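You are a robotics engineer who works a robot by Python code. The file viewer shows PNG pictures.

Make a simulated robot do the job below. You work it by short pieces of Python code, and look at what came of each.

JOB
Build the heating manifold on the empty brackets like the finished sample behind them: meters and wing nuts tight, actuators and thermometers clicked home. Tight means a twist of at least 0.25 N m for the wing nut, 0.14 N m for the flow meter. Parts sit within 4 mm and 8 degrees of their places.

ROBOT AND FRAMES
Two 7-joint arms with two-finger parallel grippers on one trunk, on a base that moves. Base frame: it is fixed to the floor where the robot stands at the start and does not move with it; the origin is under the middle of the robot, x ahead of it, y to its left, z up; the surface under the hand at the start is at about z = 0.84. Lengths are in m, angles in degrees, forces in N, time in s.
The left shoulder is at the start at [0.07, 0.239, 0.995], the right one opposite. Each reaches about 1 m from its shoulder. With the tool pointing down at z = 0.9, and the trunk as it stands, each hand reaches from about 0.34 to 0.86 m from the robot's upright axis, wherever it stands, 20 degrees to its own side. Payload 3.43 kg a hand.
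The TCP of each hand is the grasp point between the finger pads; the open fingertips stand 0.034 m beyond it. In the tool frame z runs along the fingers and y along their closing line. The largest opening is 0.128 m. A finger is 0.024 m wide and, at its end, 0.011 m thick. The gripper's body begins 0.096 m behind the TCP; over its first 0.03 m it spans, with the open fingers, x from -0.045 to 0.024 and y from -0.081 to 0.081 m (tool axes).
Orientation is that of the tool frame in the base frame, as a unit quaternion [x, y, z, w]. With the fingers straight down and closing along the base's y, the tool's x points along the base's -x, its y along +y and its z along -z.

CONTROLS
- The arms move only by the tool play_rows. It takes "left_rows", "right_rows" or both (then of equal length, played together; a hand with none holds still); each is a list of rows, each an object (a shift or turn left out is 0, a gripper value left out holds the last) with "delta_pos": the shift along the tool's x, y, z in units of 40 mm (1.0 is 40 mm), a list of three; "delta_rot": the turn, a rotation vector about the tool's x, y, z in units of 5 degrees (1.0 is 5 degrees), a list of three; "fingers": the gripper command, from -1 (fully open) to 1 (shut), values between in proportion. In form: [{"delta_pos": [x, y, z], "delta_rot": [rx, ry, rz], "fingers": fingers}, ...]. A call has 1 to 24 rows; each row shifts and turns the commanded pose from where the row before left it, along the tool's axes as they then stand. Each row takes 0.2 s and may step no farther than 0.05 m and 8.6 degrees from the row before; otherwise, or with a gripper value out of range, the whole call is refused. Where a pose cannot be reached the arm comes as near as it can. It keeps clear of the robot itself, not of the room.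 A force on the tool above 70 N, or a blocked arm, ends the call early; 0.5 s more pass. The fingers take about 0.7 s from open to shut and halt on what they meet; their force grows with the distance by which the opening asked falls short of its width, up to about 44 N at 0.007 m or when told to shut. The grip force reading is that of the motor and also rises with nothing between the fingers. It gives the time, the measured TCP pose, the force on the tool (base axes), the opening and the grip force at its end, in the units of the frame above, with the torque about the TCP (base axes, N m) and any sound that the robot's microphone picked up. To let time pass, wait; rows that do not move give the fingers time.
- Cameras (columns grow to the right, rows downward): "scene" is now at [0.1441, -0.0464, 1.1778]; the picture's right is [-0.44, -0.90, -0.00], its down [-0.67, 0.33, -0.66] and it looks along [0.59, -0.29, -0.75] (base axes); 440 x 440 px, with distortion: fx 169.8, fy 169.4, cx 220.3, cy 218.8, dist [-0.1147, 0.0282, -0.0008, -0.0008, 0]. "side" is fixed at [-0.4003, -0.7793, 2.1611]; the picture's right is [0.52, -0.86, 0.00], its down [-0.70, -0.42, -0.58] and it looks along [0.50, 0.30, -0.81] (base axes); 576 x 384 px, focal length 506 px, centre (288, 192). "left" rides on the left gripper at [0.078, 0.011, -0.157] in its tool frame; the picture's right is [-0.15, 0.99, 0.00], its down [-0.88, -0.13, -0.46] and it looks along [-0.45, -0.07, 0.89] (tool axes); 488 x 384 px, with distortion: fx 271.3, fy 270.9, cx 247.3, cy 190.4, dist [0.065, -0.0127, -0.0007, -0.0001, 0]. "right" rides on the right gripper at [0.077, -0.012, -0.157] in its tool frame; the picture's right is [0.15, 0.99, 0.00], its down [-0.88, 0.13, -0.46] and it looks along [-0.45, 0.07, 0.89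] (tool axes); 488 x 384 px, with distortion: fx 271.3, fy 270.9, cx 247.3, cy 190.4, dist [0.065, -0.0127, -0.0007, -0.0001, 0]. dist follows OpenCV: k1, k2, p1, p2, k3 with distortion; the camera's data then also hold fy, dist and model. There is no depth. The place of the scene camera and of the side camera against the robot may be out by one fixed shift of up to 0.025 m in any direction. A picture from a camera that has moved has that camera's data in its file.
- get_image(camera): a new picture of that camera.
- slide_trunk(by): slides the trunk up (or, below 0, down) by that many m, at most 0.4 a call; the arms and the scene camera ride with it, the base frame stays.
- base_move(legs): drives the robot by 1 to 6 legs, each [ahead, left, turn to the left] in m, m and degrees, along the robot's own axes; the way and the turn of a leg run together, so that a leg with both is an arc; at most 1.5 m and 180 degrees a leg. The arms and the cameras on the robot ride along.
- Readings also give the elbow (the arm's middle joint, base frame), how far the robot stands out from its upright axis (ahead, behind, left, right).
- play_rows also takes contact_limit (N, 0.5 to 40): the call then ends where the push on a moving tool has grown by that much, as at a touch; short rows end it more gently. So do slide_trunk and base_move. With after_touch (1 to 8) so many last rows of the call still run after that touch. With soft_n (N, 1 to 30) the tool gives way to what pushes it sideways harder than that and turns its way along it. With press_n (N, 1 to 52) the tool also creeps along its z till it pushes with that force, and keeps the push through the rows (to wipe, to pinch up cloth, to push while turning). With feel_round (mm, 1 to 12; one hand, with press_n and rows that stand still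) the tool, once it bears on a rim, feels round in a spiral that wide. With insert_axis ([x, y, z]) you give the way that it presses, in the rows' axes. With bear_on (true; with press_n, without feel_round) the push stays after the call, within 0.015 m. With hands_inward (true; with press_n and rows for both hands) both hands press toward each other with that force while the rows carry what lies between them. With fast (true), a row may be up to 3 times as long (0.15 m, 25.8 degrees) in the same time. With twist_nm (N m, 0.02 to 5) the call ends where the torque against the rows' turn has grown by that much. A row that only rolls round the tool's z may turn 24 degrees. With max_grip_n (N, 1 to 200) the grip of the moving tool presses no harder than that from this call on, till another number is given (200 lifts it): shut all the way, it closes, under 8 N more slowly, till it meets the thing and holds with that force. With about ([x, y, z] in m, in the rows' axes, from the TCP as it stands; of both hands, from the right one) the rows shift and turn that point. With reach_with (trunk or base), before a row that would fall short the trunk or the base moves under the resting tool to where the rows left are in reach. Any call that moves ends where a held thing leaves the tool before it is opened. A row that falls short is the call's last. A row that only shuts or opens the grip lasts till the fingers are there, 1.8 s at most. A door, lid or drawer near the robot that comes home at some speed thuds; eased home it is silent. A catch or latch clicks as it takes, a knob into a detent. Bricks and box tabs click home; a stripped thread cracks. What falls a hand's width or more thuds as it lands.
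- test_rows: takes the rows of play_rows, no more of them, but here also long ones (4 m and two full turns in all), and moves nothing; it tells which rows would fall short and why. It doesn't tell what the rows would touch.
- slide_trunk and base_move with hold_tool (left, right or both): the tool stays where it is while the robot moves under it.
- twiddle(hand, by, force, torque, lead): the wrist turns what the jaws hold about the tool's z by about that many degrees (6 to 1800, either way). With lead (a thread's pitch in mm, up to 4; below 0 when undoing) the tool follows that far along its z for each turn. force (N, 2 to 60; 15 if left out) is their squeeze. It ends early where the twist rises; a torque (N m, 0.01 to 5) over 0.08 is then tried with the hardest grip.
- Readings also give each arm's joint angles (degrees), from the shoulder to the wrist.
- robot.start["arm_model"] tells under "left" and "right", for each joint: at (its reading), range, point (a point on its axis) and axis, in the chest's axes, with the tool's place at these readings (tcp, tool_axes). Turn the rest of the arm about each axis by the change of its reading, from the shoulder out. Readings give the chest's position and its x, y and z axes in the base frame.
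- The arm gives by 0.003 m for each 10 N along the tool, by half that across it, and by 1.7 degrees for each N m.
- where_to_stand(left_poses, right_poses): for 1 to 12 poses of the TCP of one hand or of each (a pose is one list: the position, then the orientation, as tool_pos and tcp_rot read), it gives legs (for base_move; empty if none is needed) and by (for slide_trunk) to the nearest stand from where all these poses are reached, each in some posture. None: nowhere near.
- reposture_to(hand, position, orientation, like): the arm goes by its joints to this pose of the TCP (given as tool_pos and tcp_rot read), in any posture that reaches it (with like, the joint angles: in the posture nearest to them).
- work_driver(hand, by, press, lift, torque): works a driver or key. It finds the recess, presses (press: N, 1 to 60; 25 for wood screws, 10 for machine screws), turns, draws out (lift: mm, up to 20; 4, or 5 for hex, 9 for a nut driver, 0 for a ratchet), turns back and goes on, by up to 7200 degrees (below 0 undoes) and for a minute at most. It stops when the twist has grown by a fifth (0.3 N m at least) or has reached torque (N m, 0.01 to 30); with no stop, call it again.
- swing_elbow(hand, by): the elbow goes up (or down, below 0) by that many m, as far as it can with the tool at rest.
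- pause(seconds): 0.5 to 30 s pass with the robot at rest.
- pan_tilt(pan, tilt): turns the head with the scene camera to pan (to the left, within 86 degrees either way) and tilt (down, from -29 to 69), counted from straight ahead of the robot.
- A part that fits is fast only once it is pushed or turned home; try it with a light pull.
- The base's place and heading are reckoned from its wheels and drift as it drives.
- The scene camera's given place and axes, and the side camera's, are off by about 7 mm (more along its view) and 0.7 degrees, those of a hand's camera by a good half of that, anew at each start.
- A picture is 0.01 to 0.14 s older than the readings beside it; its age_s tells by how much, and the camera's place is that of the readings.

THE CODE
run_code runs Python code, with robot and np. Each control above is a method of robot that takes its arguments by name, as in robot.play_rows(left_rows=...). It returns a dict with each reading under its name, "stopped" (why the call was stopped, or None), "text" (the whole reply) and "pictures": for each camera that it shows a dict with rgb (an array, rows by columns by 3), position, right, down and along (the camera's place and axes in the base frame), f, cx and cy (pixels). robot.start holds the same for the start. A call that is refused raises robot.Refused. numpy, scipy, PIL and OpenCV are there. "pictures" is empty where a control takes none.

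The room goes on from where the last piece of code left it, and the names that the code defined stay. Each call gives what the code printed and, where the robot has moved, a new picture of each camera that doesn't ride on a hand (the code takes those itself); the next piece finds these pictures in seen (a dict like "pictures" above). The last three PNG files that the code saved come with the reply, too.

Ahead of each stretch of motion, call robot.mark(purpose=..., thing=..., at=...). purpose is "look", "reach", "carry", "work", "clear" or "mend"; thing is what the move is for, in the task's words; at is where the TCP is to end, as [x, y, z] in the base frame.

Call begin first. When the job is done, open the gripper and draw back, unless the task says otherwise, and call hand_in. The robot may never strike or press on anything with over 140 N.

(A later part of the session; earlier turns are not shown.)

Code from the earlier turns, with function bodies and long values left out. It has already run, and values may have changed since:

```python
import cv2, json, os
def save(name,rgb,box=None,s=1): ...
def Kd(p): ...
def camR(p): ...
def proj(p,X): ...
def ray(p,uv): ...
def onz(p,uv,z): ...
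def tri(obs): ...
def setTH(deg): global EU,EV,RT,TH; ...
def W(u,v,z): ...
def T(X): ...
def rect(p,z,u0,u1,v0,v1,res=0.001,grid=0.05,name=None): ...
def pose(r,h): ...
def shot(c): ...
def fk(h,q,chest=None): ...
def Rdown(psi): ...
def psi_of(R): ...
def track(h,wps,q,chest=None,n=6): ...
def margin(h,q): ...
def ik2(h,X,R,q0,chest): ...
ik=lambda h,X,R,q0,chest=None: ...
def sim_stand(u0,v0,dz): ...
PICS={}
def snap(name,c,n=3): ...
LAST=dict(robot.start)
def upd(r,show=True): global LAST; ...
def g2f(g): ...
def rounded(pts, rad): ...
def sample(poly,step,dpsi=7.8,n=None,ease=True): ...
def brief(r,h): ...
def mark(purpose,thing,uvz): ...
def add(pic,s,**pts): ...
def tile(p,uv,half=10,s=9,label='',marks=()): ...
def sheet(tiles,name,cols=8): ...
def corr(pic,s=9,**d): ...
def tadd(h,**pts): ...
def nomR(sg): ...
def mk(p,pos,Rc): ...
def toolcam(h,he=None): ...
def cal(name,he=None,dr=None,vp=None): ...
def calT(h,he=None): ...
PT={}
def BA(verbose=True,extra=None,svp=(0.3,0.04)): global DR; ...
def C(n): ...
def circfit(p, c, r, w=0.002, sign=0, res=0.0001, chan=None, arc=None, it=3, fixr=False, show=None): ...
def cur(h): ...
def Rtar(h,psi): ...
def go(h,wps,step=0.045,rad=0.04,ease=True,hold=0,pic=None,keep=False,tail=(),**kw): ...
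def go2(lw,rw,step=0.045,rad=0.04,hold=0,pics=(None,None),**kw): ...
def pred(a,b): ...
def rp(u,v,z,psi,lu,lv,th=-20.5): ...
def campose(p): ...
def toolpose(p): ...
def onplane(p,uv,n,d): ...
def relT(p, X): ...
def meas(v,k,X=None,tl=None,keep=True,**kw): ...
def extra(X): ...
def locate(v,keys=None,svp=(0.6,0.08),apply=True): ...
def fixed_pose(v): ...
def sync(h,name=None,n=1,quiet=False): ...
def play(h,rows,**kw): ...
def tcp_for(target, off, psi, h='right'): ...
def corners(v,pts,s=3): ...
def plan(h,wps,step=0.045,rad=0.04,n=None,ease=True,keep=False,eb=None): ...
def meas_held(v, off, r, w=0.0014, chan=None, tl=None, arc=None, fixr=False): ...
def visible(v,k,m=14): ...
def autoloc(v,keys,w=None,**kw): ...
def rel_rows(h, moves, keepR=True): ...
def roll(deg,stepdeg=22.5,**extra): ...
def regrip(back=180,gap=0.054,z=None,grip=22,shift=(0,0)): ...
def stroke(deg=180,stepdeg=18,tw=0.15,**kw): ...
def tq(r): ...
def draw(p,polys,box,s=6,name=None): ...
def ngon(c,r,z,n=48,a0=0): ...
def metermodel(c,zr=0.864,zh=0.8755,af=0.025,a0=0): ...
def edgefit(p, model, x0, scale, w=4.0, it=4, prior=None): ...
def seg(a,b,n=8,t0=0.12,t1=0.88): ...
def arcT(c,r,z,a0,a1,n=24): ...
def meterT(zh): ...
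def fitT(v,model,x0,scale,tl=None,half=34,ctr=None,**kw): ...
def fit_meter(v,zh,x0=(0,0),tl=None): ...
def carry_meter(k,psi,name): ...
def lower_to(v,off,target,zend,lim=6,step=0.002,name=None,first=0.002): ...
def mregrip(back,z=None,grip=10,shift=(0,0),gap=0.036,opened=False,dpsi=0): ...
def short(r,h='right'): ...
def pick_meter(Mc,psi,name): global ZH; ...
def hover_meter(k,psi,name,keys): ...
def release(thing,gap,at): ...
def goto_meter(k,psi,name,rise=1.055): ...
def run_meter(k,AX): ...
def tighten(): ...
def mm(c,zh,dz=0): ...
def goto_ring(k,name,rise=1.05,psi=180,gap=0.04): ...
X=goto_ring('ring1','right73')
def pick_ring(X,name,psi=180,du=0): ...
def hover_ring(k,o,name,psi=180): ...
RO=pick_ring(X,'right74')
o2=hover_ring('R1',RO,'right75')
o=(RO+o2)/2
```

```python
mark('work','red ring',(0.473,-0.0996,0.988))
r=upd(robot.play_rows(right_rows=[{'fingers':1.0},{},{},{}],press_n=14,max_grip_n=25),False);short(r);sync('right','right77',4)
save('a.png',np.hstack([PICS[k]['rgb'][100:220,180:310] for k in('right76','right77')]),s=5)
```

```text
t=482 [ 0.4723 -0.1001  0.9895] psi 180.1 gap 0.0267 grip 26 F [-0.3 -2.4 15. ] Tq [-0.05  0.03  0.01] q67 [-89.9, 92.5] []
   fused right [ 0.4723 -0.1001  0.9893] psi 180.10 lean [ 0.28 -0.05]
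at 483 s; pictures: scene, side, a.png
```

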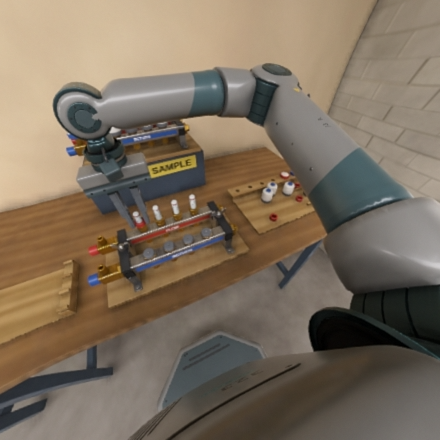

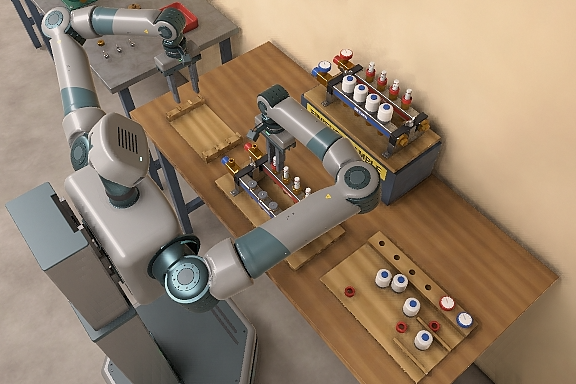

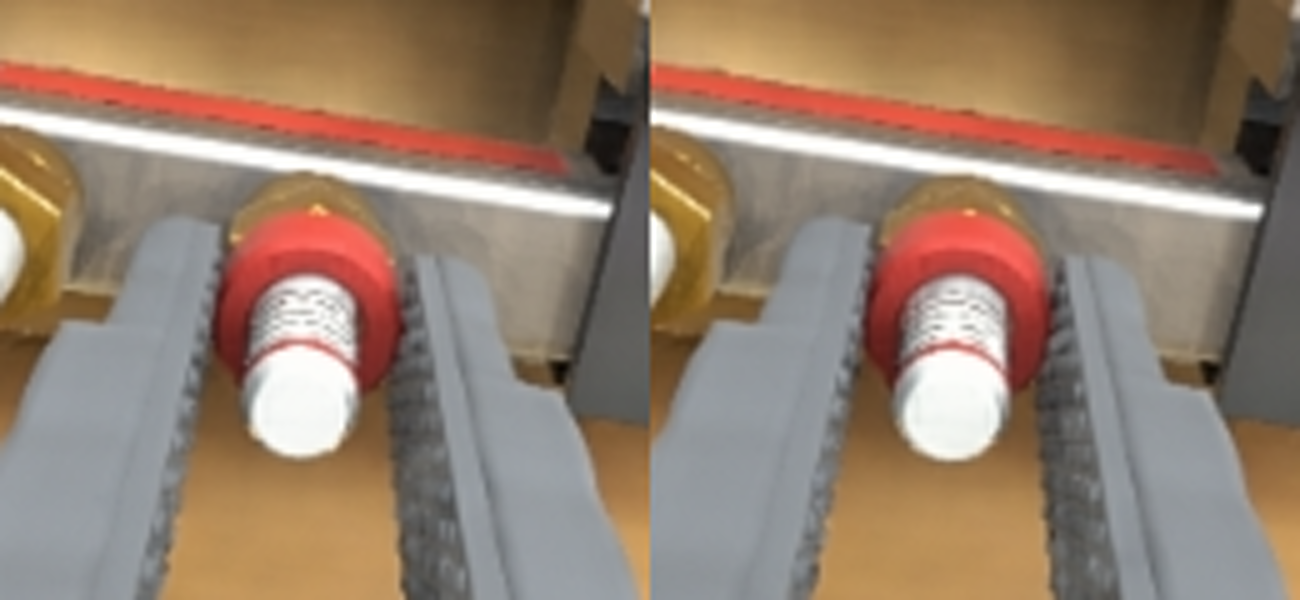

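```python
release('red ring',0.038,(0.472,-0.1,1.05))
def goto_ring(k,name,rise=1.058,psi=180,gap=0.039):
    M=PT[k];c=cur('right');mark('reach','red ring',(M[0],M[1],0.8845))
    wps=[(None,None,rise,c[3],gap),(M[0],M[1],1.045,psi,gap),(M[0],M[1],0.906,psi,gap)]
    if M[1]<-0.55: wps=[wps[0],((c[0]+M[0])/2,-0.40,1.055,psi,gap),(M[0],M[1],0.985,psi,gap),wps[2]]
    r=go('right',wps,rad=0.025,pic=name)
    tl=[];X=meas(name,k,tl=tl,w=0.003);sheet(tl,'c.png',1);save('b.png',PICS[name]['rgb'],s=2);return X
X=goto_ring('ring2','right78')
assert np.linalg.norm(X[:2]-PT['ring2'][:2])<0.003
RO=pick_ring(X,'right79')
o2=hover_ring('R2',RO,'right80')
```

```text
t=484 [ 0.4727 -0.0995  0.9898] psi 180.0 gap 0.0379 grip 0 F [ 0.1 -0.5 -0.4] Tq [0.   0.   0.03] q67 [-90.1, 92.5] []
right t=488.1 uvz [ 0.4039 -0.5171  0.8994] psi 180.1 lean(u,v) 0.2 0.0 gap 0.0390 grip 0.1 F(uvz) [ 0.   0.  -0.1] Tq [-0.02  0.   -0.04] q [ 91  76 -89 130  92 -92  54]
   >> right joints allow a turn about the tool's z of: [110.0, -220.0]
   fused right [ 0.4039 -0.5172  0.8992] psi 180.11 lean [0.24 0.02]
   right78 ring2 [ 0.4028 -0.5163  0.8581] r 8.2 e 0.08 d [-0.8 -0.8]
right t=490.2 uvz [ 0.4024 -0.5151  0.8855] psi 180.1 lean(u,v) -0.1 -0.1 gap 0.0263 grip 12.3 F(uvz) [ 0.4  0.6 -1. ] Tq [ 0.02  0.02 -0.01] q [ 90  76 -89 130  90 -90  54]
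   >> left_mean force: [-0.2, 0.0, 0.09]
   >> right_mean force: [0.08, -0.14, 0.09]
   >> right joints allow a turn about the tool's z of: [110.0, -220.0]
   fused right [ 0.4029 -0.5141  0.8849] psi 180.08 lean [-0.14 -0.11]
   held [-0.   -0.22 26.87] r 8.19 e 0.14
right t=494.2 uvz [ 0.4736 -0.1509  1.0396] psi 180.0 lean(u,v) -0.2 0.2 gap 0.0263 grip 11.9 F(uvz) [ 0.  -0.4  0.5] Tq [ 0.02 -0.02 -0.01] q [106  22 -86 110 108 -94  89]
   >> right joints allow a turn about the tool's z of: [120.0, -260.0]
   fused right [ 0.4743 -0.1508  1.0396] psi 179.96 lean [-0.04  0.19]
   held [-0.19 -0.12 26.87] r 8.00 e 0.15
     B1 d [-0.1 -0.2] r 1.8 e 0.10 
     B2 d [-0.1 -0.4] r 1.8 e 0.09 
     B3 d [-0.1 -0.5] r 1.8 e 0.00 
     Rp d [ 0.5 -0.4] r 4.8 e 0.10 REJ
     Bp d [ 0. -0.] r 5.3 e 0.16 
   locate right80 ['B1', 'B2', 'B3', 'Bp'] shift uvz mm [ 0.03  0.39 -0.46] rot [ 0.   -0.01  0.02] maxres px 0.12
   ring at [ 0.4743 -0.1505  1.0123] tube [ 0.4724 -0.1503  0.9367]
at 494 s; pictures: scene, side, c.png, a.png, b.png
```

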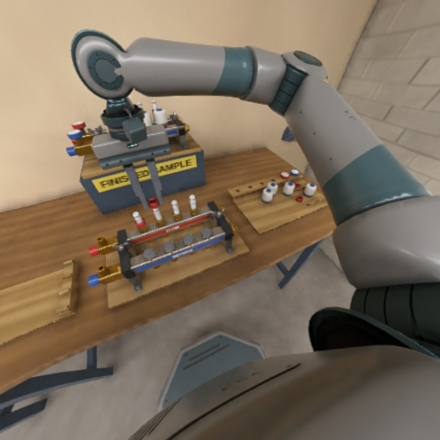

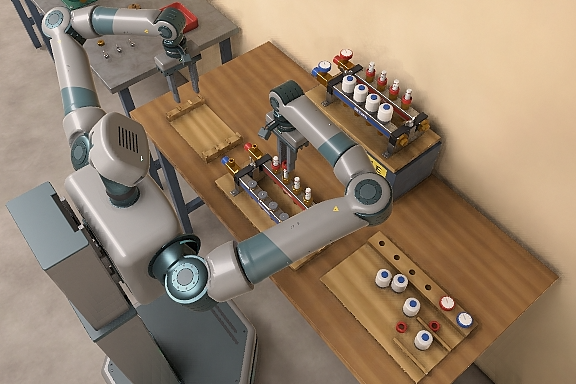

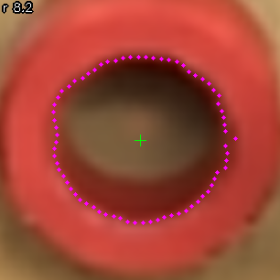

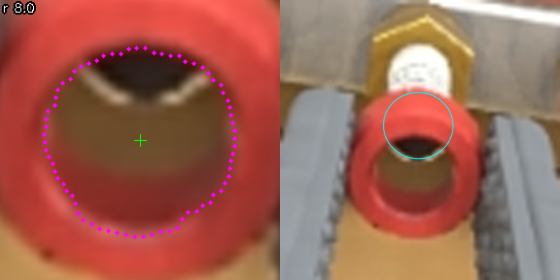

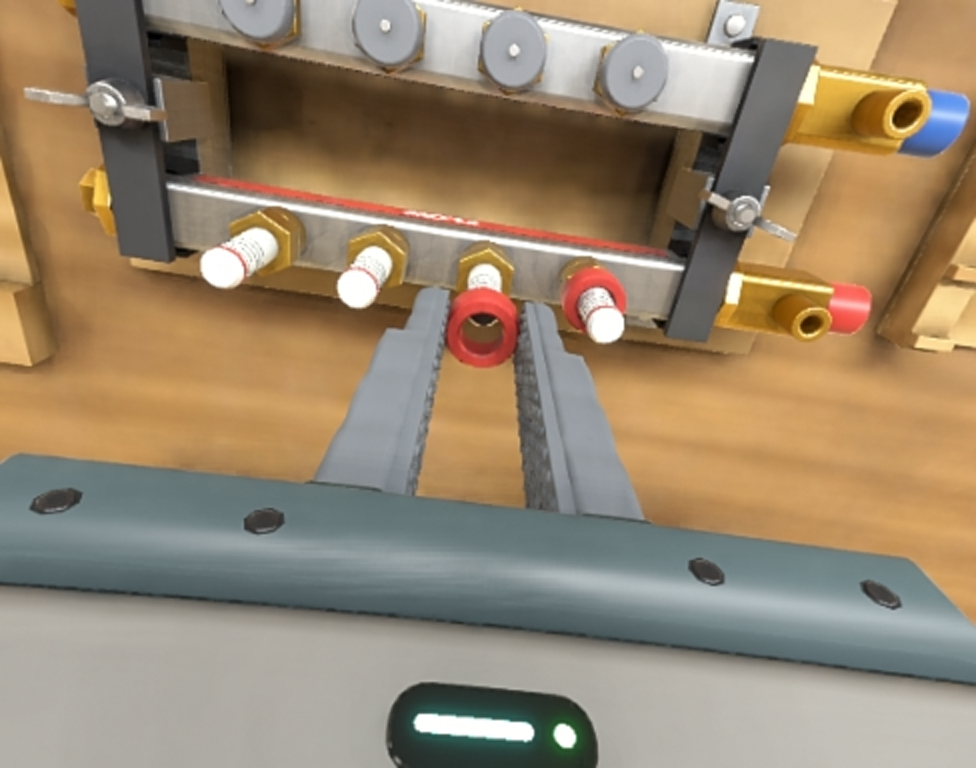

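```python
def seat_ring(v,k,o,name):
    r=lower_to(v,o,PT[k],0.982,lim=6,step=0.004,name=name,first=0.004)
    zt=cur('right')[2]-o[2]/1000;print('   ring top',zt);return zt
zt=seat_ring('right80','R2',(RO+o2)/2,'right81')
assert zt<0.9655
release('red ring',0.038,(0.472,-0.15,1.05))
X=goto_ring('ring3','right82')
assert np.linalg.norm(X[:2]-PT['ring3'][:2])<0.003
RO=pick_ring(X,'right83')
o2=hover_ring('R3',RO,'right84')
```

```text
correction mm [-2.   0.2]
right t=498.0 uvz [ 0.4721 -0.1523  0.9897] psi 180.0 lean(u,v) -0.2 0.2 gap 0.0263 grip 11.8 F(uvz) [0.5 1.7 0.1] Tq [-0.    0.01 -0.02] q [103  22 -89 113 103 -91  91]
   >> right joints allow a turn about the tool's z of: [120.0, -260.0]
   >> stopped in row 16 (right hand): the force on the tool changed by as much as was asked; the commanded pose now lies on the row's line, as far along as the tool got
   STOPPED stopped in row 16 (right hand): the force on the tool changed by as much as was asked; the commanded pose now lies on the row's line, as far along as the tool got
   fused right [ 0.4727 -0.1514  0.9894] psi 180.05 lean [-0.11  0.25]
   ring top 0.9625700202560353
  t=498 [ 0.4711 -0.1516  0.9896] psi 180.0 gap 0.0383 grip 0 F [0.2 0.1 0.8] Tq [ 0.01  0.   -0.01] q67 [-90.8, 90.7] []
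right t=503.1 uvz [ 0.4395 -0.6756  0.9048] psi 180.2 lean(u,v) 0.4 -0.1 gap 0.0383 grip 0.0 F(uvz) [-0.3 -0.5  0. ] Tq [ 0.01 -0.02  0.  ] q [ 91  84 -88 108  91 -92  24]
   >> right joints allow a turn about the tool's z of: [140.0, -190.0]
   fused right [ 0.44   -0.6756  0.9052] psi 180.13 lean [ 0.43 -0.04]
   right82 ring3 [ 0.4401 -0.6767  0.858 ] r 8.3 e 0.08 d [-0.9 -0.2]
right t=505.7 uvz [ 0.4402 -0.6769  0.8852] psi 180.0 lean(u,v) -0.4 0.4 gap 0.0261 grip 12.2 F(uvz) [0.6 0.1 0.3] Tq [ 0.04 -0.01 -0.02] q [ 89  84 -89 108  90 -90  23]
   >> left_mean force: [-0.04, -0.11, -0.1]
   >> right_mean force: [0.07, -0.02, 0.02]
   >> right joints allow a turn about the tool's z of: [140.0, -190.0]
   fused right [ 0.4405 -0.6775  0.8852] psi 179.98 lean [-0.4   0.37]
   held [-0.63 -0.32 27.23] r 8.24 e 0.17
right t=510.2 uvz [ 0.475  -0.1988  1.0355] psi 180.1 lean(u,v) -0.1 -0.4 gap 0.0261 grip 11.9 F(uvz) [ 0.1  0.4 -0.3] Tq [0.03 0.   0.01] q [106  28 -86 113 107 -95  86]
   >> right joints allow a turn about the tool's z of: [90.0, -260.0]
   fused right [ 0.4755 -0.1996  1.035 ] psi 180.01 lean [-0.   -0.29]
   held [-0.71 -0.13 27.23] r 8.02 e 0.13
     B1 d [-0.3 -1. ] r 1.8 e 0.01 
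     B2 d [-0.2 -0.9] r 1.8 e 0.01 
     B3 d [-0.3 -0.6] r 1.8 e 0.00 
     B4 d [-0.3 -0.7] r 1.8 e 0.09 
     Rp d [-0.6 -1.8] r 4.9 e 0.13 
   locate right84 ['B1', 'B2', 'B3', 'B4', 'Rp'] shift uvz mm [0.33 0.67 0.8 ] rot [ 0.03 -0.02  0.02] maxres px 0.18
   ring at [ 0.4765 -0.1993  1.0086] tube [ 0.4724 -0.2004  0.9366]
at 510 s; pictures: scene, side, c.png, a.png, b.png
```

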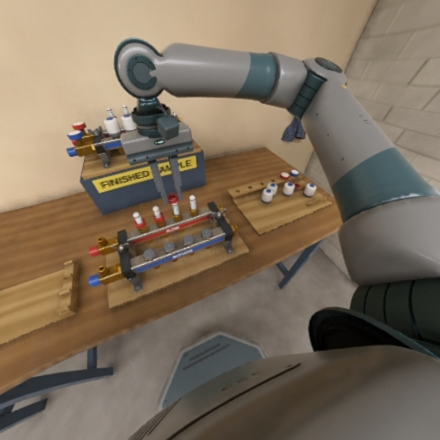

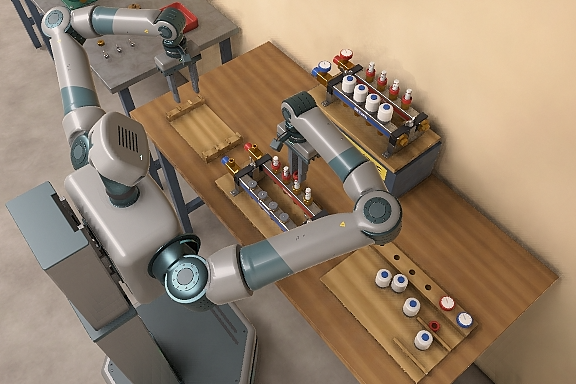

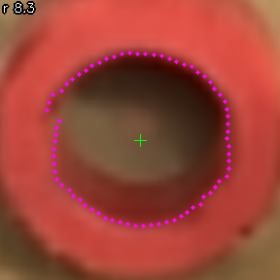

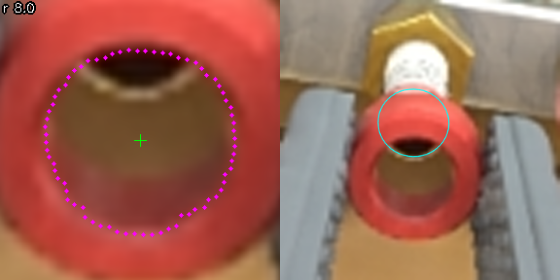

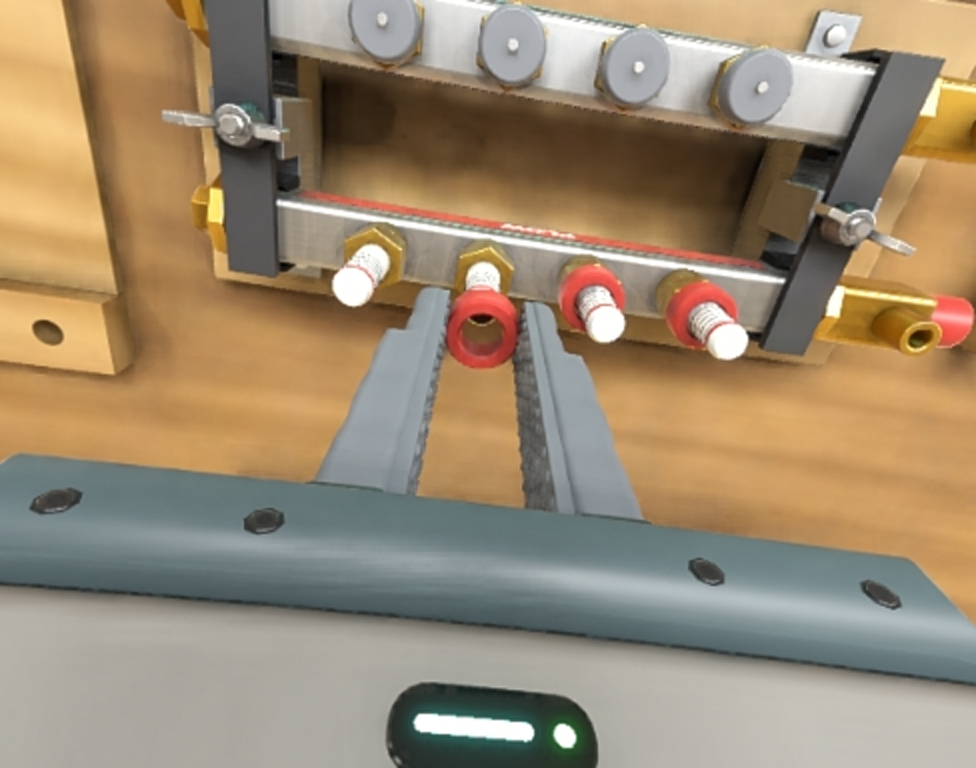

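```python
r=lower_to('right84',(RO+o2)/2,PT['R3'],0.982,lim=6,step=0.004,name='right85',first=0.002)
zt=cur('right')[2]-RO[2]/1000;print('ring top',zt);assert zt<0.9655
release('red ring',0.038,(0.472,-0.2,1.05))
g=T(onz(cal('right62'),(870/2,98/2),0.858));a=meas('right62','ring4',g,w=0.003);b=meas('right6','ring4',g,w=0.003);PT['ring4']=(a+b)/2
X=goto_ring('ring4','right86')
_=rect(cal('right86'),0.858,0.47,0.56,-0.78,-0.68,res=0.00012,grid=0.01,name='a.png')
```

```text
correction mm [-4.1 -1.2]
right t=513.7 uvz [ 0.4702 -0.201   0.9904] psi 179.9 lean(u,v) 0.2 -0.1 gap 0.0254 grip 13.0 F(uvz) [ 1.9  1.  -0.4] Tq [ 0.03 -0.08 -0.01] q [102  29 -88 117 103 -92  89]
   >> right joints allow a turn about the tool's z of: [110.0, -260.0]
   >> stopped in row 15 (right hand): the force on the tool changed by as much as was asked; the commanded pose now lies on the row's line, as far along as the tool got
   STOPPED stopped in row 15 (right hand): the force on the tool changed by as much as was asked; the commanded pose now lies on the row's line, as far along as the tool got
   fused right [ 0.4697 -0.2014  0.9896] psi 179.90 lean [ 0.22 -0.14]
ring top 0.9623315701677236
  t=514 [ 0.4676 -0.2015  0.9899] psi 179.9 gap 0.0389 grip 0 F [ 0.1 -0.2 -0.7] Tq [ 0.04  0.01 -0.01] q67 [-92.5, 88.7] []
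   right62 ring4 [ 0.5099 -0.7296  0.858 ] r 8.0 e 0.08 d [-2.1  0.4]
   right6 ring4 [ 0.5102 -0.7297  0.858 ] r 8.1 e 0.10 d [-1.9  0.3]
right t=518.9 uvz [ 0.5094 -0.7303  0.9056] psi 180.0 lean(u,v) -0.1 -0.0 gap 0.0389 grip 0.1 F(uvz) [0.3 0.4 0. ] Tq [0.02 0.01 0.  ] q [ 93  77 -90  89  90 -93  12]
   >> right joints allow a turn about the tool's z of: [160.0, -180.0]
   fused right [ 0.5097 -0.7306  0.9056] psi 180.01 lean [-0.09 -0.02]
   right86 ring4 [ 0.5102 -0.7304  0.858 ] r 8.2 e 0.08 d [ 0.2 -0.8]
at 519 s; pictures: scene, side, c.png, b.png, a.png
```

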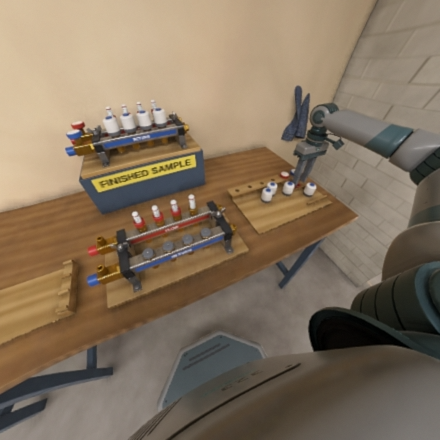

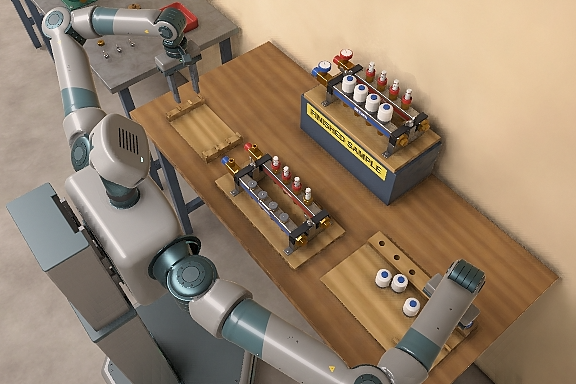

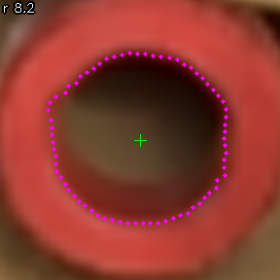

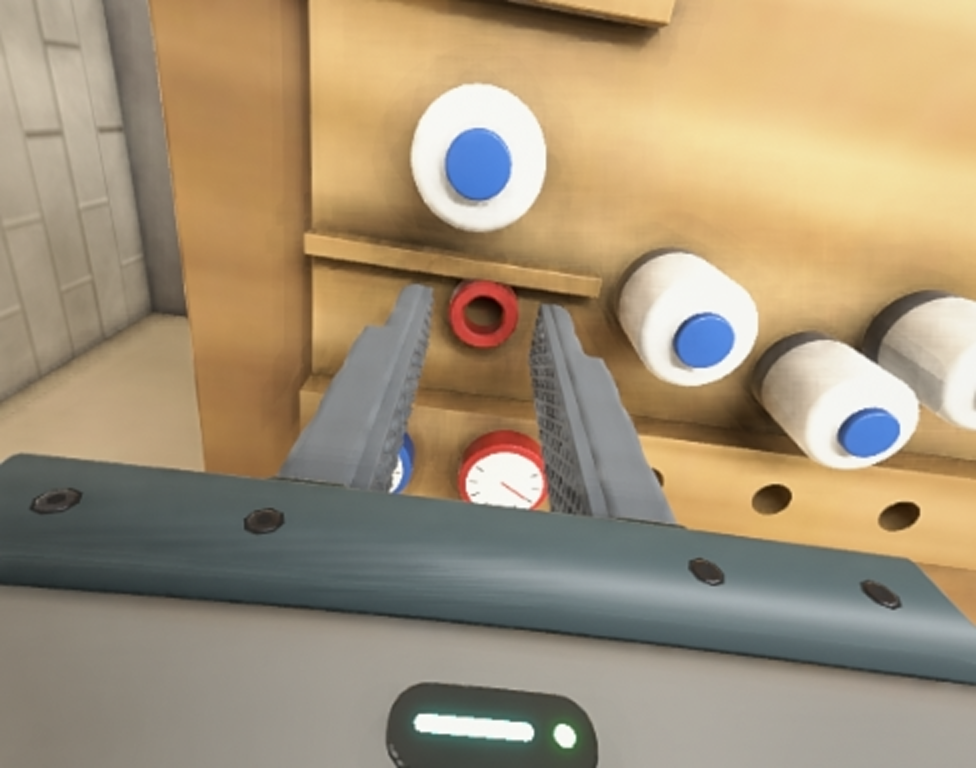

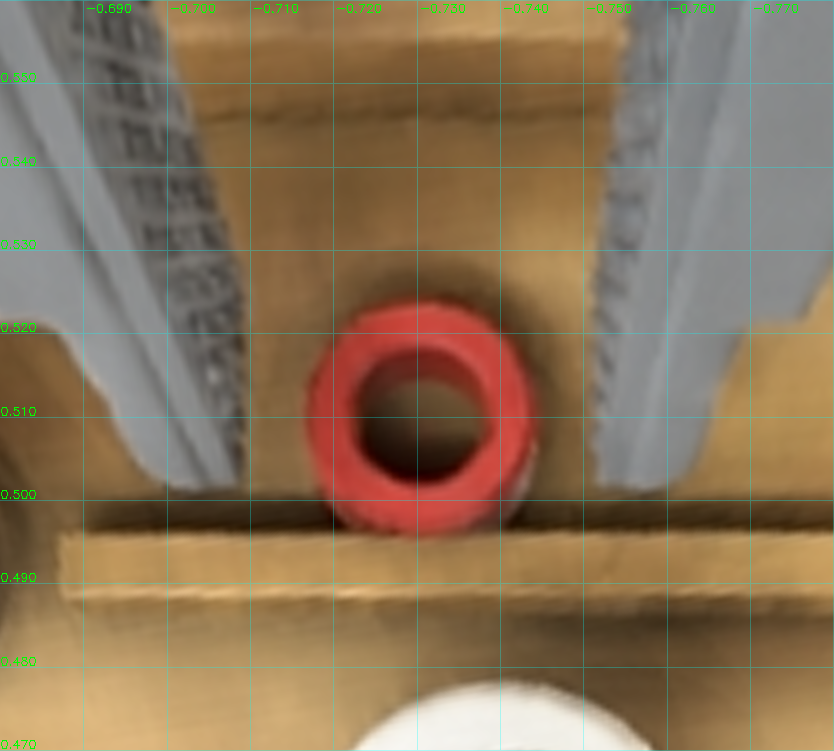

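```python
PT['act4']=meas('right86','act4',T(onz(cal('right86'),(479/2,164/2),0.896)));meas('right86','act3');meas('right86','act2')
RO=pick_ring(X,'right87',du=0.003)
o2=hover_ring('R4',RO,'right88')
```

```text
right86 act4 [ 0.4518 -0.7398  0.896 ] r 9.4 e 0.00 d [ 0.2 -0.4]
   right86 act3 [ 0.4941 -0.6584  0.8965] r 9.6 e 0.18 d [-0.1 -0.7]
   right86 act2 [ 0.5196 -0.5902  0.8965] r 10.3 e 0.31 d [-0.2 -1. ]
right t=521.2 uvz [ 0.5121 -0.7291  0.8853] psi 180.0 lean(u,v) -0.2 -0.0 gap 0.0258 grip 12.7 F(uvz) [ 1.5 -0.2  1.8] Tq [-0.03 -0.01 -0.02] q [ 90  76 -90  88  90 -90  12]
   >> left_mean force: [0.06, -0.01, -0.1]
   >> right_mean force: [-0.03, 0.07, 0.04]
   >> right joints allow a turn about the tool's z of: [160.0, -180.0]
   fused right [ 0.5129 -0.7294  0.885 ] psi 180.04 lean [-0.14 -0.  ]
   held [ 3.   -0.16 27.01] r 8.14 e 0.13
right t=525.6 uvz [ 0.4779 -0.2485  1.0381] psi 179.9 lean(u,v) 0.1 0.0 gap 0.0257 grip 11.9 F(uvz) [ 0.2  0.1 -0.5] Tq [-0.03  0.01  0.02] q [105  35 -85 115 107 -97  82]
   >> right joints allow a turn about the tool's z of: [90.0, -250.0]
   fused right [ 0.4781 -0.2496  1.0378] psi 179.90 lean [0.07 0.01]
   held [ 2.46 -0.13 27.01] r 8.34 e 0.21
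     B1 d [-0.7 -1.2] r 1.8 e 0.07 
     B2 d [-0.8 -1.1] r 1.8 e 0.07 
     B3 d [-0.7 -0.8] r 1.8 e 0.06 
     B4 d [-0.8 -0.8] r 1.8 e 0.05 
   locate right88 ['B1', 'B2', 'B3', 'B4'] shift uvz mm [0.8  0.78 0.52] rot [ 0.02 -0.01  0.01] maxres px 0.14
   ring at [ 0.4759 -0.2489  1.0113] tube [ 0.4723 -0.2504  0.9367]
at 526 s; pictures: scene, side, a.png, b.png
```

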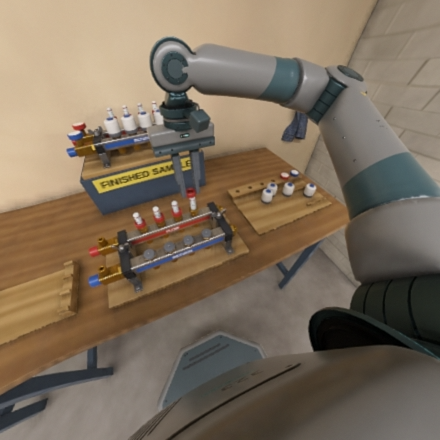

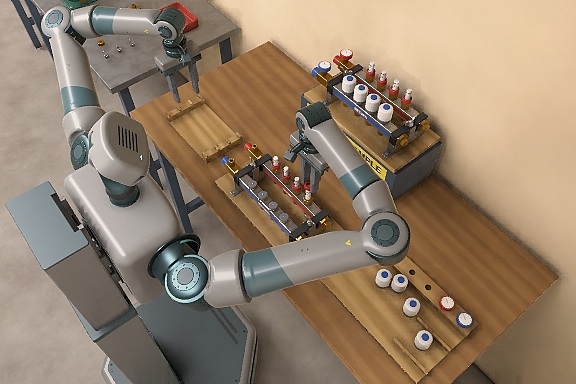

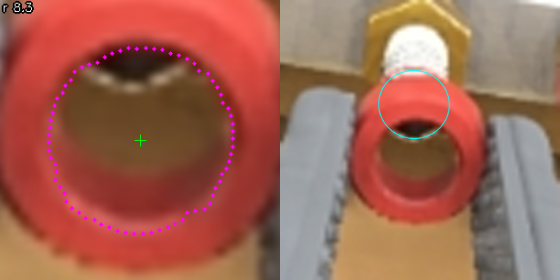

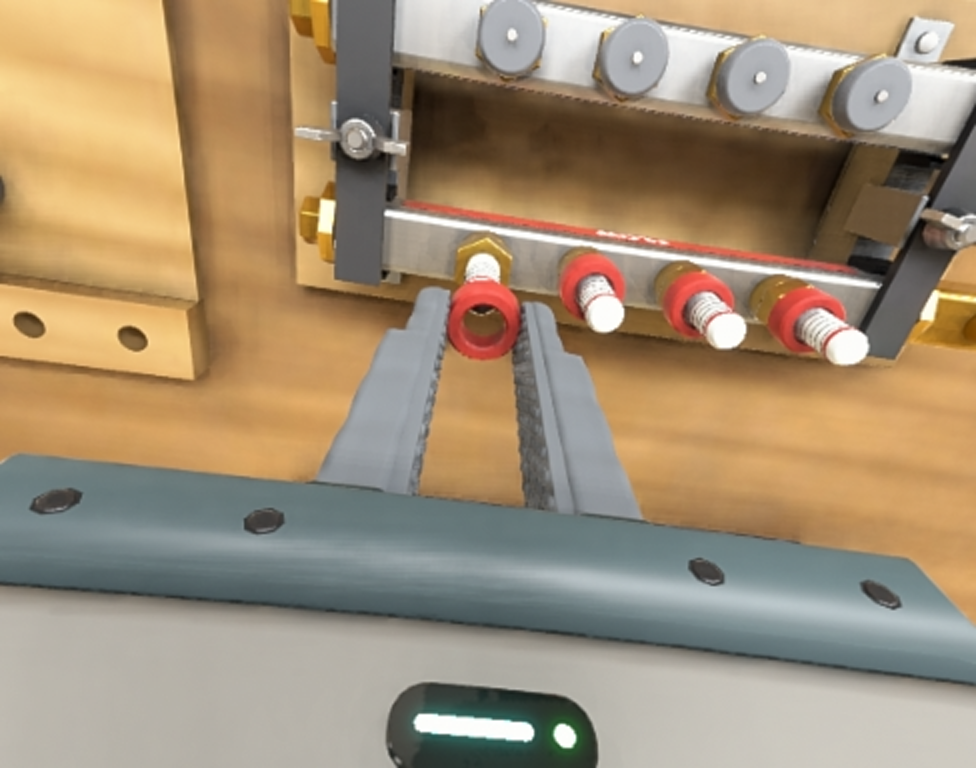

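```python
r=lower_to('right88',(RO+o2)/2,PT['R4'],0.982,lim=6,step=0.004,name='right89',first=0.002)
zt=cur('right')[2]-RO[2]/1000;print('ring top',zt);assert zt<0.9655
release('red ring',0.038,(0.472,-0.25,1.05))
def goto_act(k,name,psi,rise=1.055,gap=0.054):
    M=PT[k];c=cur('right');mark('reach','actuator',(M[0],M[1],0.9025));p0=c[3]
    wps=[(None,None,rise,p0),(M[0],M[1],1.02,psi,gap),(M[0],M[1],0.945,psi,gap)]
    if M[1]<-0.6: wps=[wps[0],((c[0]+M[0])/2,-0.42,1.05,(p0+psi)/2,gap),(M[0],M[1],1.0,psi,gap),wps[2]]
    r=go('right',wps,rad=0.025,pic=name)
    tl=[];X=meas(name,k,tl=tl,w=0.004,keep=False);sheet(tl,'c.png',1);save('b.png',PICS[name]['rgb'],s=2);return X
X=goto_act('act1b','right90',285)
def actmodel(c,zb,r=0.02): return [(ngon(c,r,zb),(0,255,0)),(ngon(c,r,zb+0.010),(255,0,255)),(ngon(c,r,zb+0.040),(0,255,255)),(ngon(c,0.0095,zb+0.049),(255,0,0))]
_=draw(C('right86'),actmodel(PT['act3'],0.847)+actmodel(PT['act2'],0.847),(300,115,470,245),6,'a.png')
```

```text
correction mm [-3.9 -1.5]
right t=529.3 uvz [ 0.4734 -0.2501  0.9905] psi 179.9 lean(u,v) 0.2 0.0 gap 0.0258 grip 11.8 F(uvz) [ 2.8  1.6 -0.7] Tq [ 0.07 -0.06 -0.02] q [101  36 -87 119 102 -94  84]
   >> right joints allow a turn about the tool's z of: [90.0, -250.0]
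   >> stopped in row 16 (right hand): the force on the tool changed by as much as was asked; the commanded pose now lies on the row's line, as far along as the tool got
   STOPPED stopped in row 16 (right hand): the force on the tool changed by as much as was asked; the commanded pose now lies on the row's line, as far along as the tool got
   fused right [ 0.4732 -0.2508  0.9899] psi 179.85 lean [0.22 0.04]
ring top 0.9628387055190949
  t=530 [ 0.4726 -0.2518  0.9911] psi 179.9 gap 0.0385 grip 0 F [ 0.8 -0.7 -0.4] Tq [-0.02 -0.03 -0.01] q67 [-94.1, 84.0] []
right t=535.7 uvz [ 0.4948 -0.5515  0.9444] psi 284.8 lean(u,v) -0.3 -0.1 gap 0.0565 grip 0.1 F(uvz) [0.1 0.  0.2] Tq [-0.03  0.03  0.02] q [  88   69  -78  111   93 -100  -63]
   >> right joints allow a turn about the tool's z of: [230.0, -110.0]
   fused right [ 0.495  -0.551   0.9446] psi 284.83 lean [-0.3  0. ]
   right90 act1b [ 0.496  -0.5509  0.8965] r 9.3 e 0.08 d [-0.2 -0.3]
at 536 s; pictures: scene, side, c.png, b.png, a.png
```

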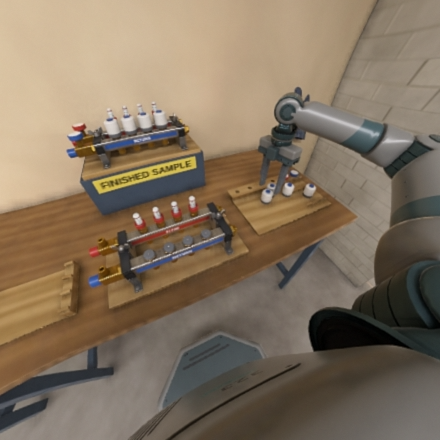

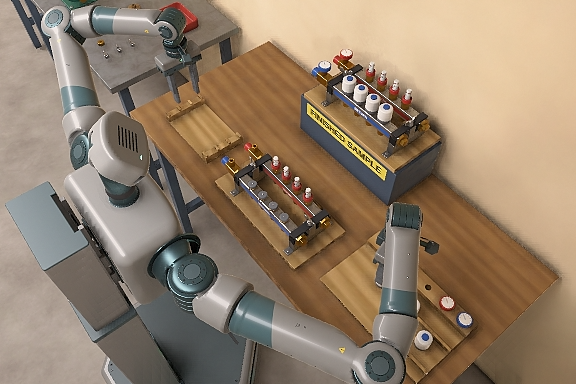

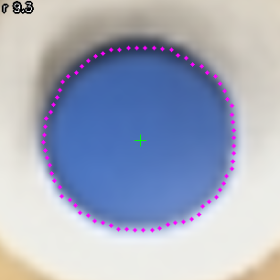

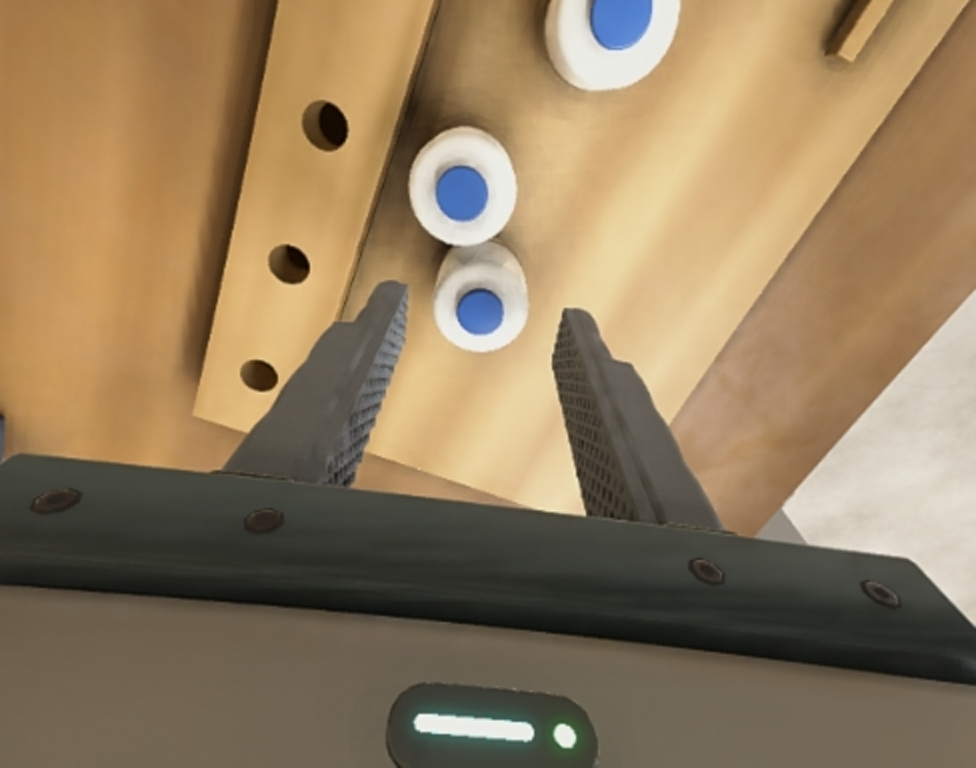

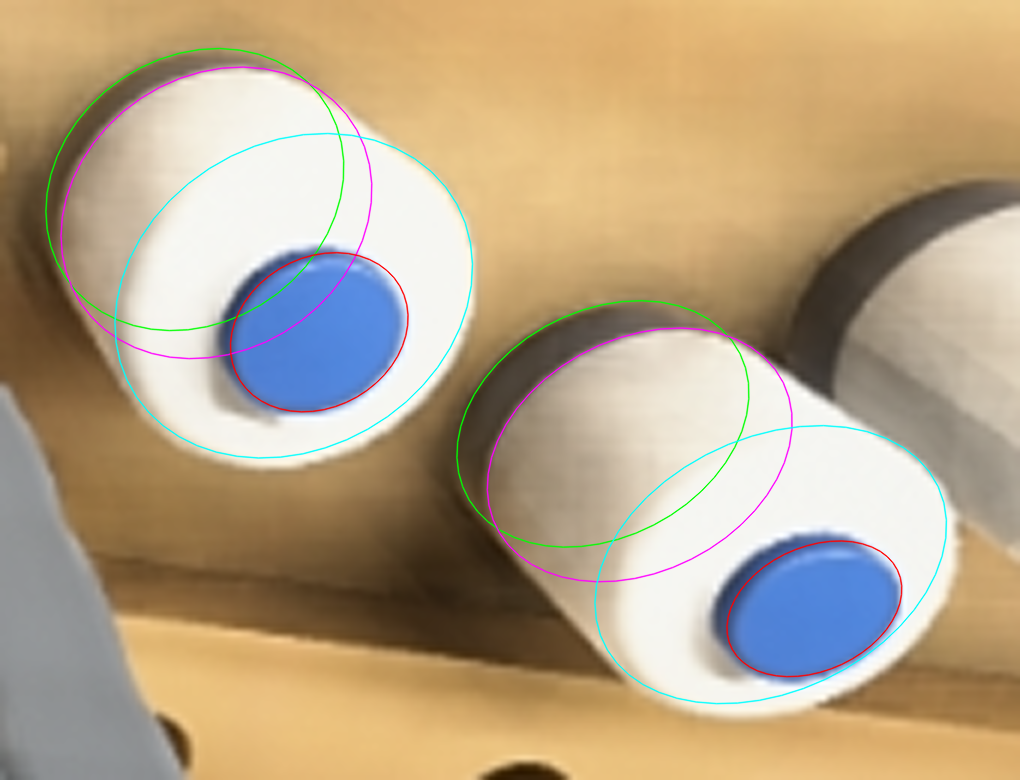

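```python
def pick_act(X,psi,name):
    r=go('right',[(X[0],X[1],0.932,psi,0.052),(X[0],X[1],0.9025,psi,0.050)],rad=0.004,step=0.012,hold=1,tail=[{'fingers':1.0}],max_grip_n=40,pic=name)
    zr=(cur('right')[2]-0.8965)*1000;o=meas_held(name,(0,0,zr),0.0094,w=0.003,chan=(0,0,1))
    assert 0.036<LAST['right_finger_gap']<0.042;return o
def hover_act(k,o,name,keys,psi=270):
    Pk=PT[k];c=cur('right');mark('carry','actuator',(Pk[0],Pk[1],0.985));u,v=tcp_for(Pk,o,psi)
    wps=[(None,None,1.02,c[3]),(0.40,-0.40,1.055,(c[3]+psi)/2),(u,v,1.055,psi),(u,v,1.010,psi)]
    r=go('right',wps,rad=0.028,hold=1,pic=name)
    tl=[];o2=meas_held(name,o,0.0094,w=0.002,chan=(0,0,1),tl=tl)
    autoloc(name,keys);t,R=fixed_pose(name);print('   actuator at',T(t+R@np.r_[o2[:2],55]/1000),'valve',Pk)
    sheet(tl,'a.png',1);save('b.png',PICS[name]['rgb'],s=2);return o2
AO=pick_act(X,285,'right91')
o2=hover_act('B1',AO,'right92',['B2','B3','Rp','Bp'])
```

```text
right t=538.1 uvz [ 0.4969 -0.5513  0.9018] psi 284.9 lean(u,v) 0.5 0.1 gap 0.0382 grip 43.4 F(uvz) [0.3 1.  0.3] Tq [0.02 0.03 0.  ] q [ 86  70 -82 112  90 -94 -63]
   >> left_mean force: [-0.01, 0.17, -0.13]
   >> right_mean force: [0.16, 0.07, 0.12]
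   >> right joints allow a turn about the tool's z of: [230.0, -100.0]
   fused right [ 0.4968 -0.5511  0.9023] psi 284.87 lean [0.42 0.08]
   held [-0.49 -0.03  5.81] r 9.45 e 0.16
right t=542.6 uvz [ 0.3795 -0.0978  1.0094] psi 270.4 lean(u,v) -0.2 -0.1 gap 0.0382 grip 43.4 F(uvz) [ 0.5  1.  -0.8] Tq [-0.02 -0.01  0.  ] q [104  14 -84 121 107 -91  18]
   >> right joints allow a turn about the tool's z of: [210.0, -190.0]
   fused right [ 0.3795 -0.0984  1.0093] psi 270.36 lean [-0.23 -0.1 ]
   held [-0.51  0.04  5.81] r 9.40 e 0.11
     B2 d [-1.1  0.3] r 1.9 e 0.01 
   locate right92 ['B2'] shift uvz mm [ 0.99 -0.29 -0.06] rot [-0.   -0.01  0.01] maxres px 0.10
   actuator at [ 0.3802 -0.0983  0.9543] valve [ 0.3817 -0.1018  0.9434]
at 543 s; pictures: scene, side, a.png, b.png
```

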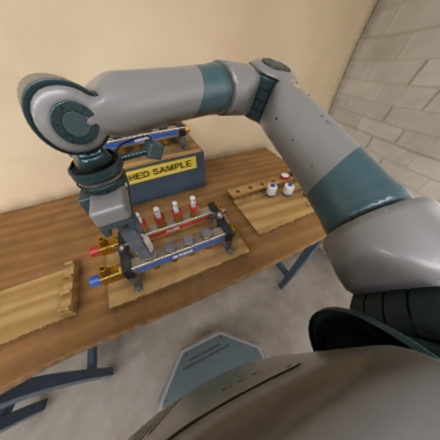

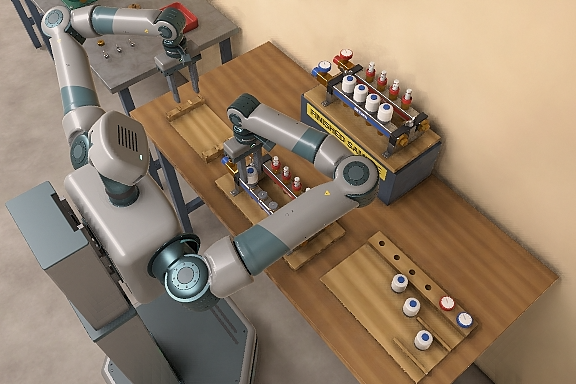

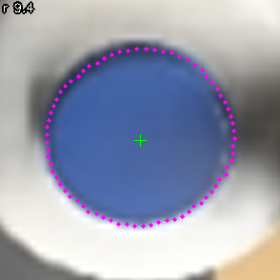

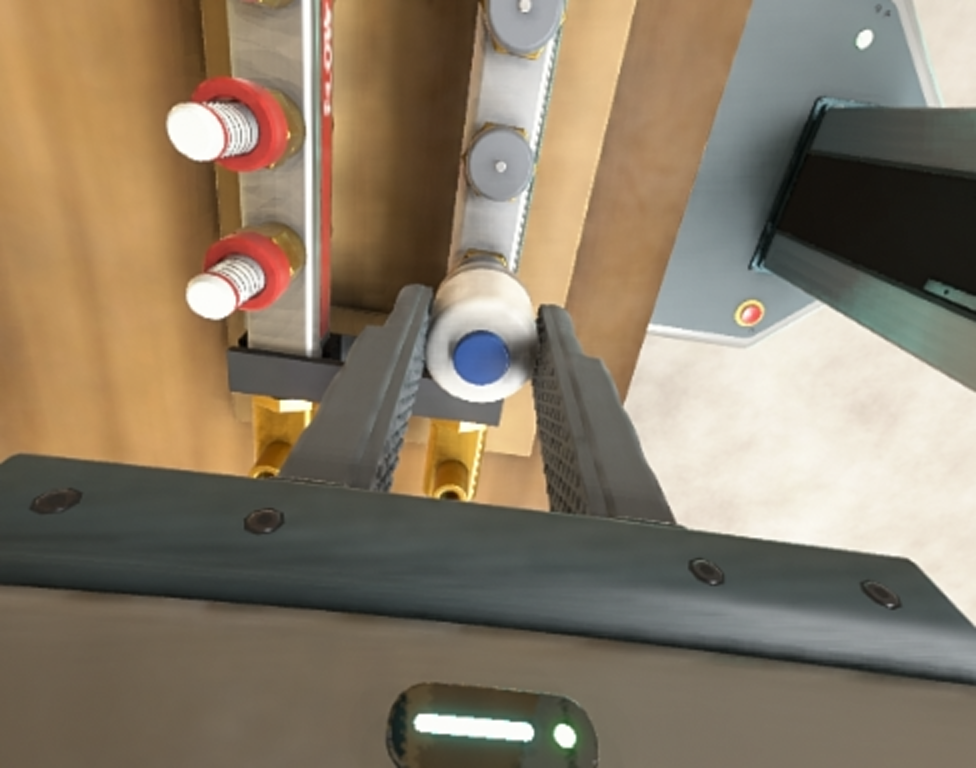

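```python
r=lower_to('right92',np.r_[o2[0]-0.2,o2[1],55],PT['B1'],0.978,lim=6,step=0.0025,name='right93',first=0.002)
print('actuator bottom',cur('right')[2]-0.0553)
```

```text
correction mm [ 1.5 -3.7]
right t=545.0 uvz [ 0.3824 -0.1043  0.9958] psi 270.3 lean(u,v) -0.3 0.6 gap 0.0382 grip 43.7 F(uvz) [-0.2  2.  -2.1] Tq [ 0.13  0.03 -0.02] q [103  15 -85 122 105 -90  18]
   >> right joints allow a turn about the tool's z of: [210.0, -190.0]
   >> stopped in row 10 (right hand): the force on the tool changed by as much as was asked; the commanded pose now lies on the row's line, as far along as the tool got
   STOPPED stopped in row 10 (right hand): the force on the tool changed by as much as was asked; the commanded pose now lies on the row's line, as far along as the tool got
   fused right [ 0.3822 -0.1039  0.9956] psi 270.32 lean [-0.28  0.6 ]
actuator bottom 0.9403354355620847
at 545 s; pictures: scene, side
```

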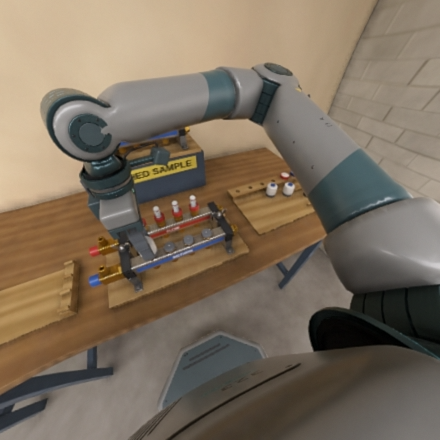

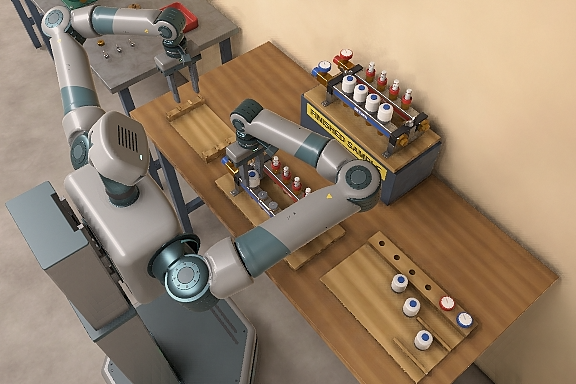

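```python
autoloc('right93',['B2','B3']);o3=meas_held('right93',o2,0.0094,w=0.002,chan=(0,0,1))
t,R=fixed_pose('right93');a=T(t+R@np.r_[o3[0]-0.2,o3[1],55]/1000);print(a,PT['B1'],T(t+R@o3/1000))
mark('work','actuator',(PT['B1'][0],PT['B1'][1],0.985))
rows=rel_rows('right',[(0,0.0012,-0.0005)]+[(0,0,-0.0015)]*12)
r=play('right',rows,contact_limit=10);sync('right','right94',4);print('actuator bottom',cur('right')[2]-0.0553)
```

```text
B2 d [ 0. -0.] r 1.9 e 0.07 
     B3 d [-0.   0.1] r 1.8 e 0.00 
   locate right93 ['B2', 'B3'] shift uvz mm [ 0.01 -0.05  0.14] rot [-0.  0.  0.] maxres px 0.06
   held [-0.42  0.03  5.81] r 9.42 e 0.13
[ 0.3819 -0.1028  0.9408] [ 0.3817 -0.1018  0.9434] [ 0.3822 -0.1035  0.99  ]
right t=547.5 uvz [ 0.3812 -0.1038  0.9902] psi 270.3 lean(u,v) -0.3 0.0 gap 0.0382 grip 44.1 F(uvz) [-1.   3.3 -2. ] Tq [ 0.12  0.03 -0.02] q [103  14 -86 122 104 -90  18]
   >> right joints allow a turn about the tool's z of: [210.0, -190.0]
   >> heard: snap
   >> stopped in row 10 (right hand): the force on the tool changed by as much as was asked; the commanded pose now lies on the row's line, as far along as the tool got
   STOPPED stopped in row 10 (right hand): the force on the tool changed by as much as was asked; the commanded pose now lies on the row's line, as far along as the tool got
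   fused right [ 0.3816 -0.104   0.9895] psi 270.30 lean [-0.19  0.02]
actuator bottom 0.9342104145106274
at 547 s; pictures: scene, side
```

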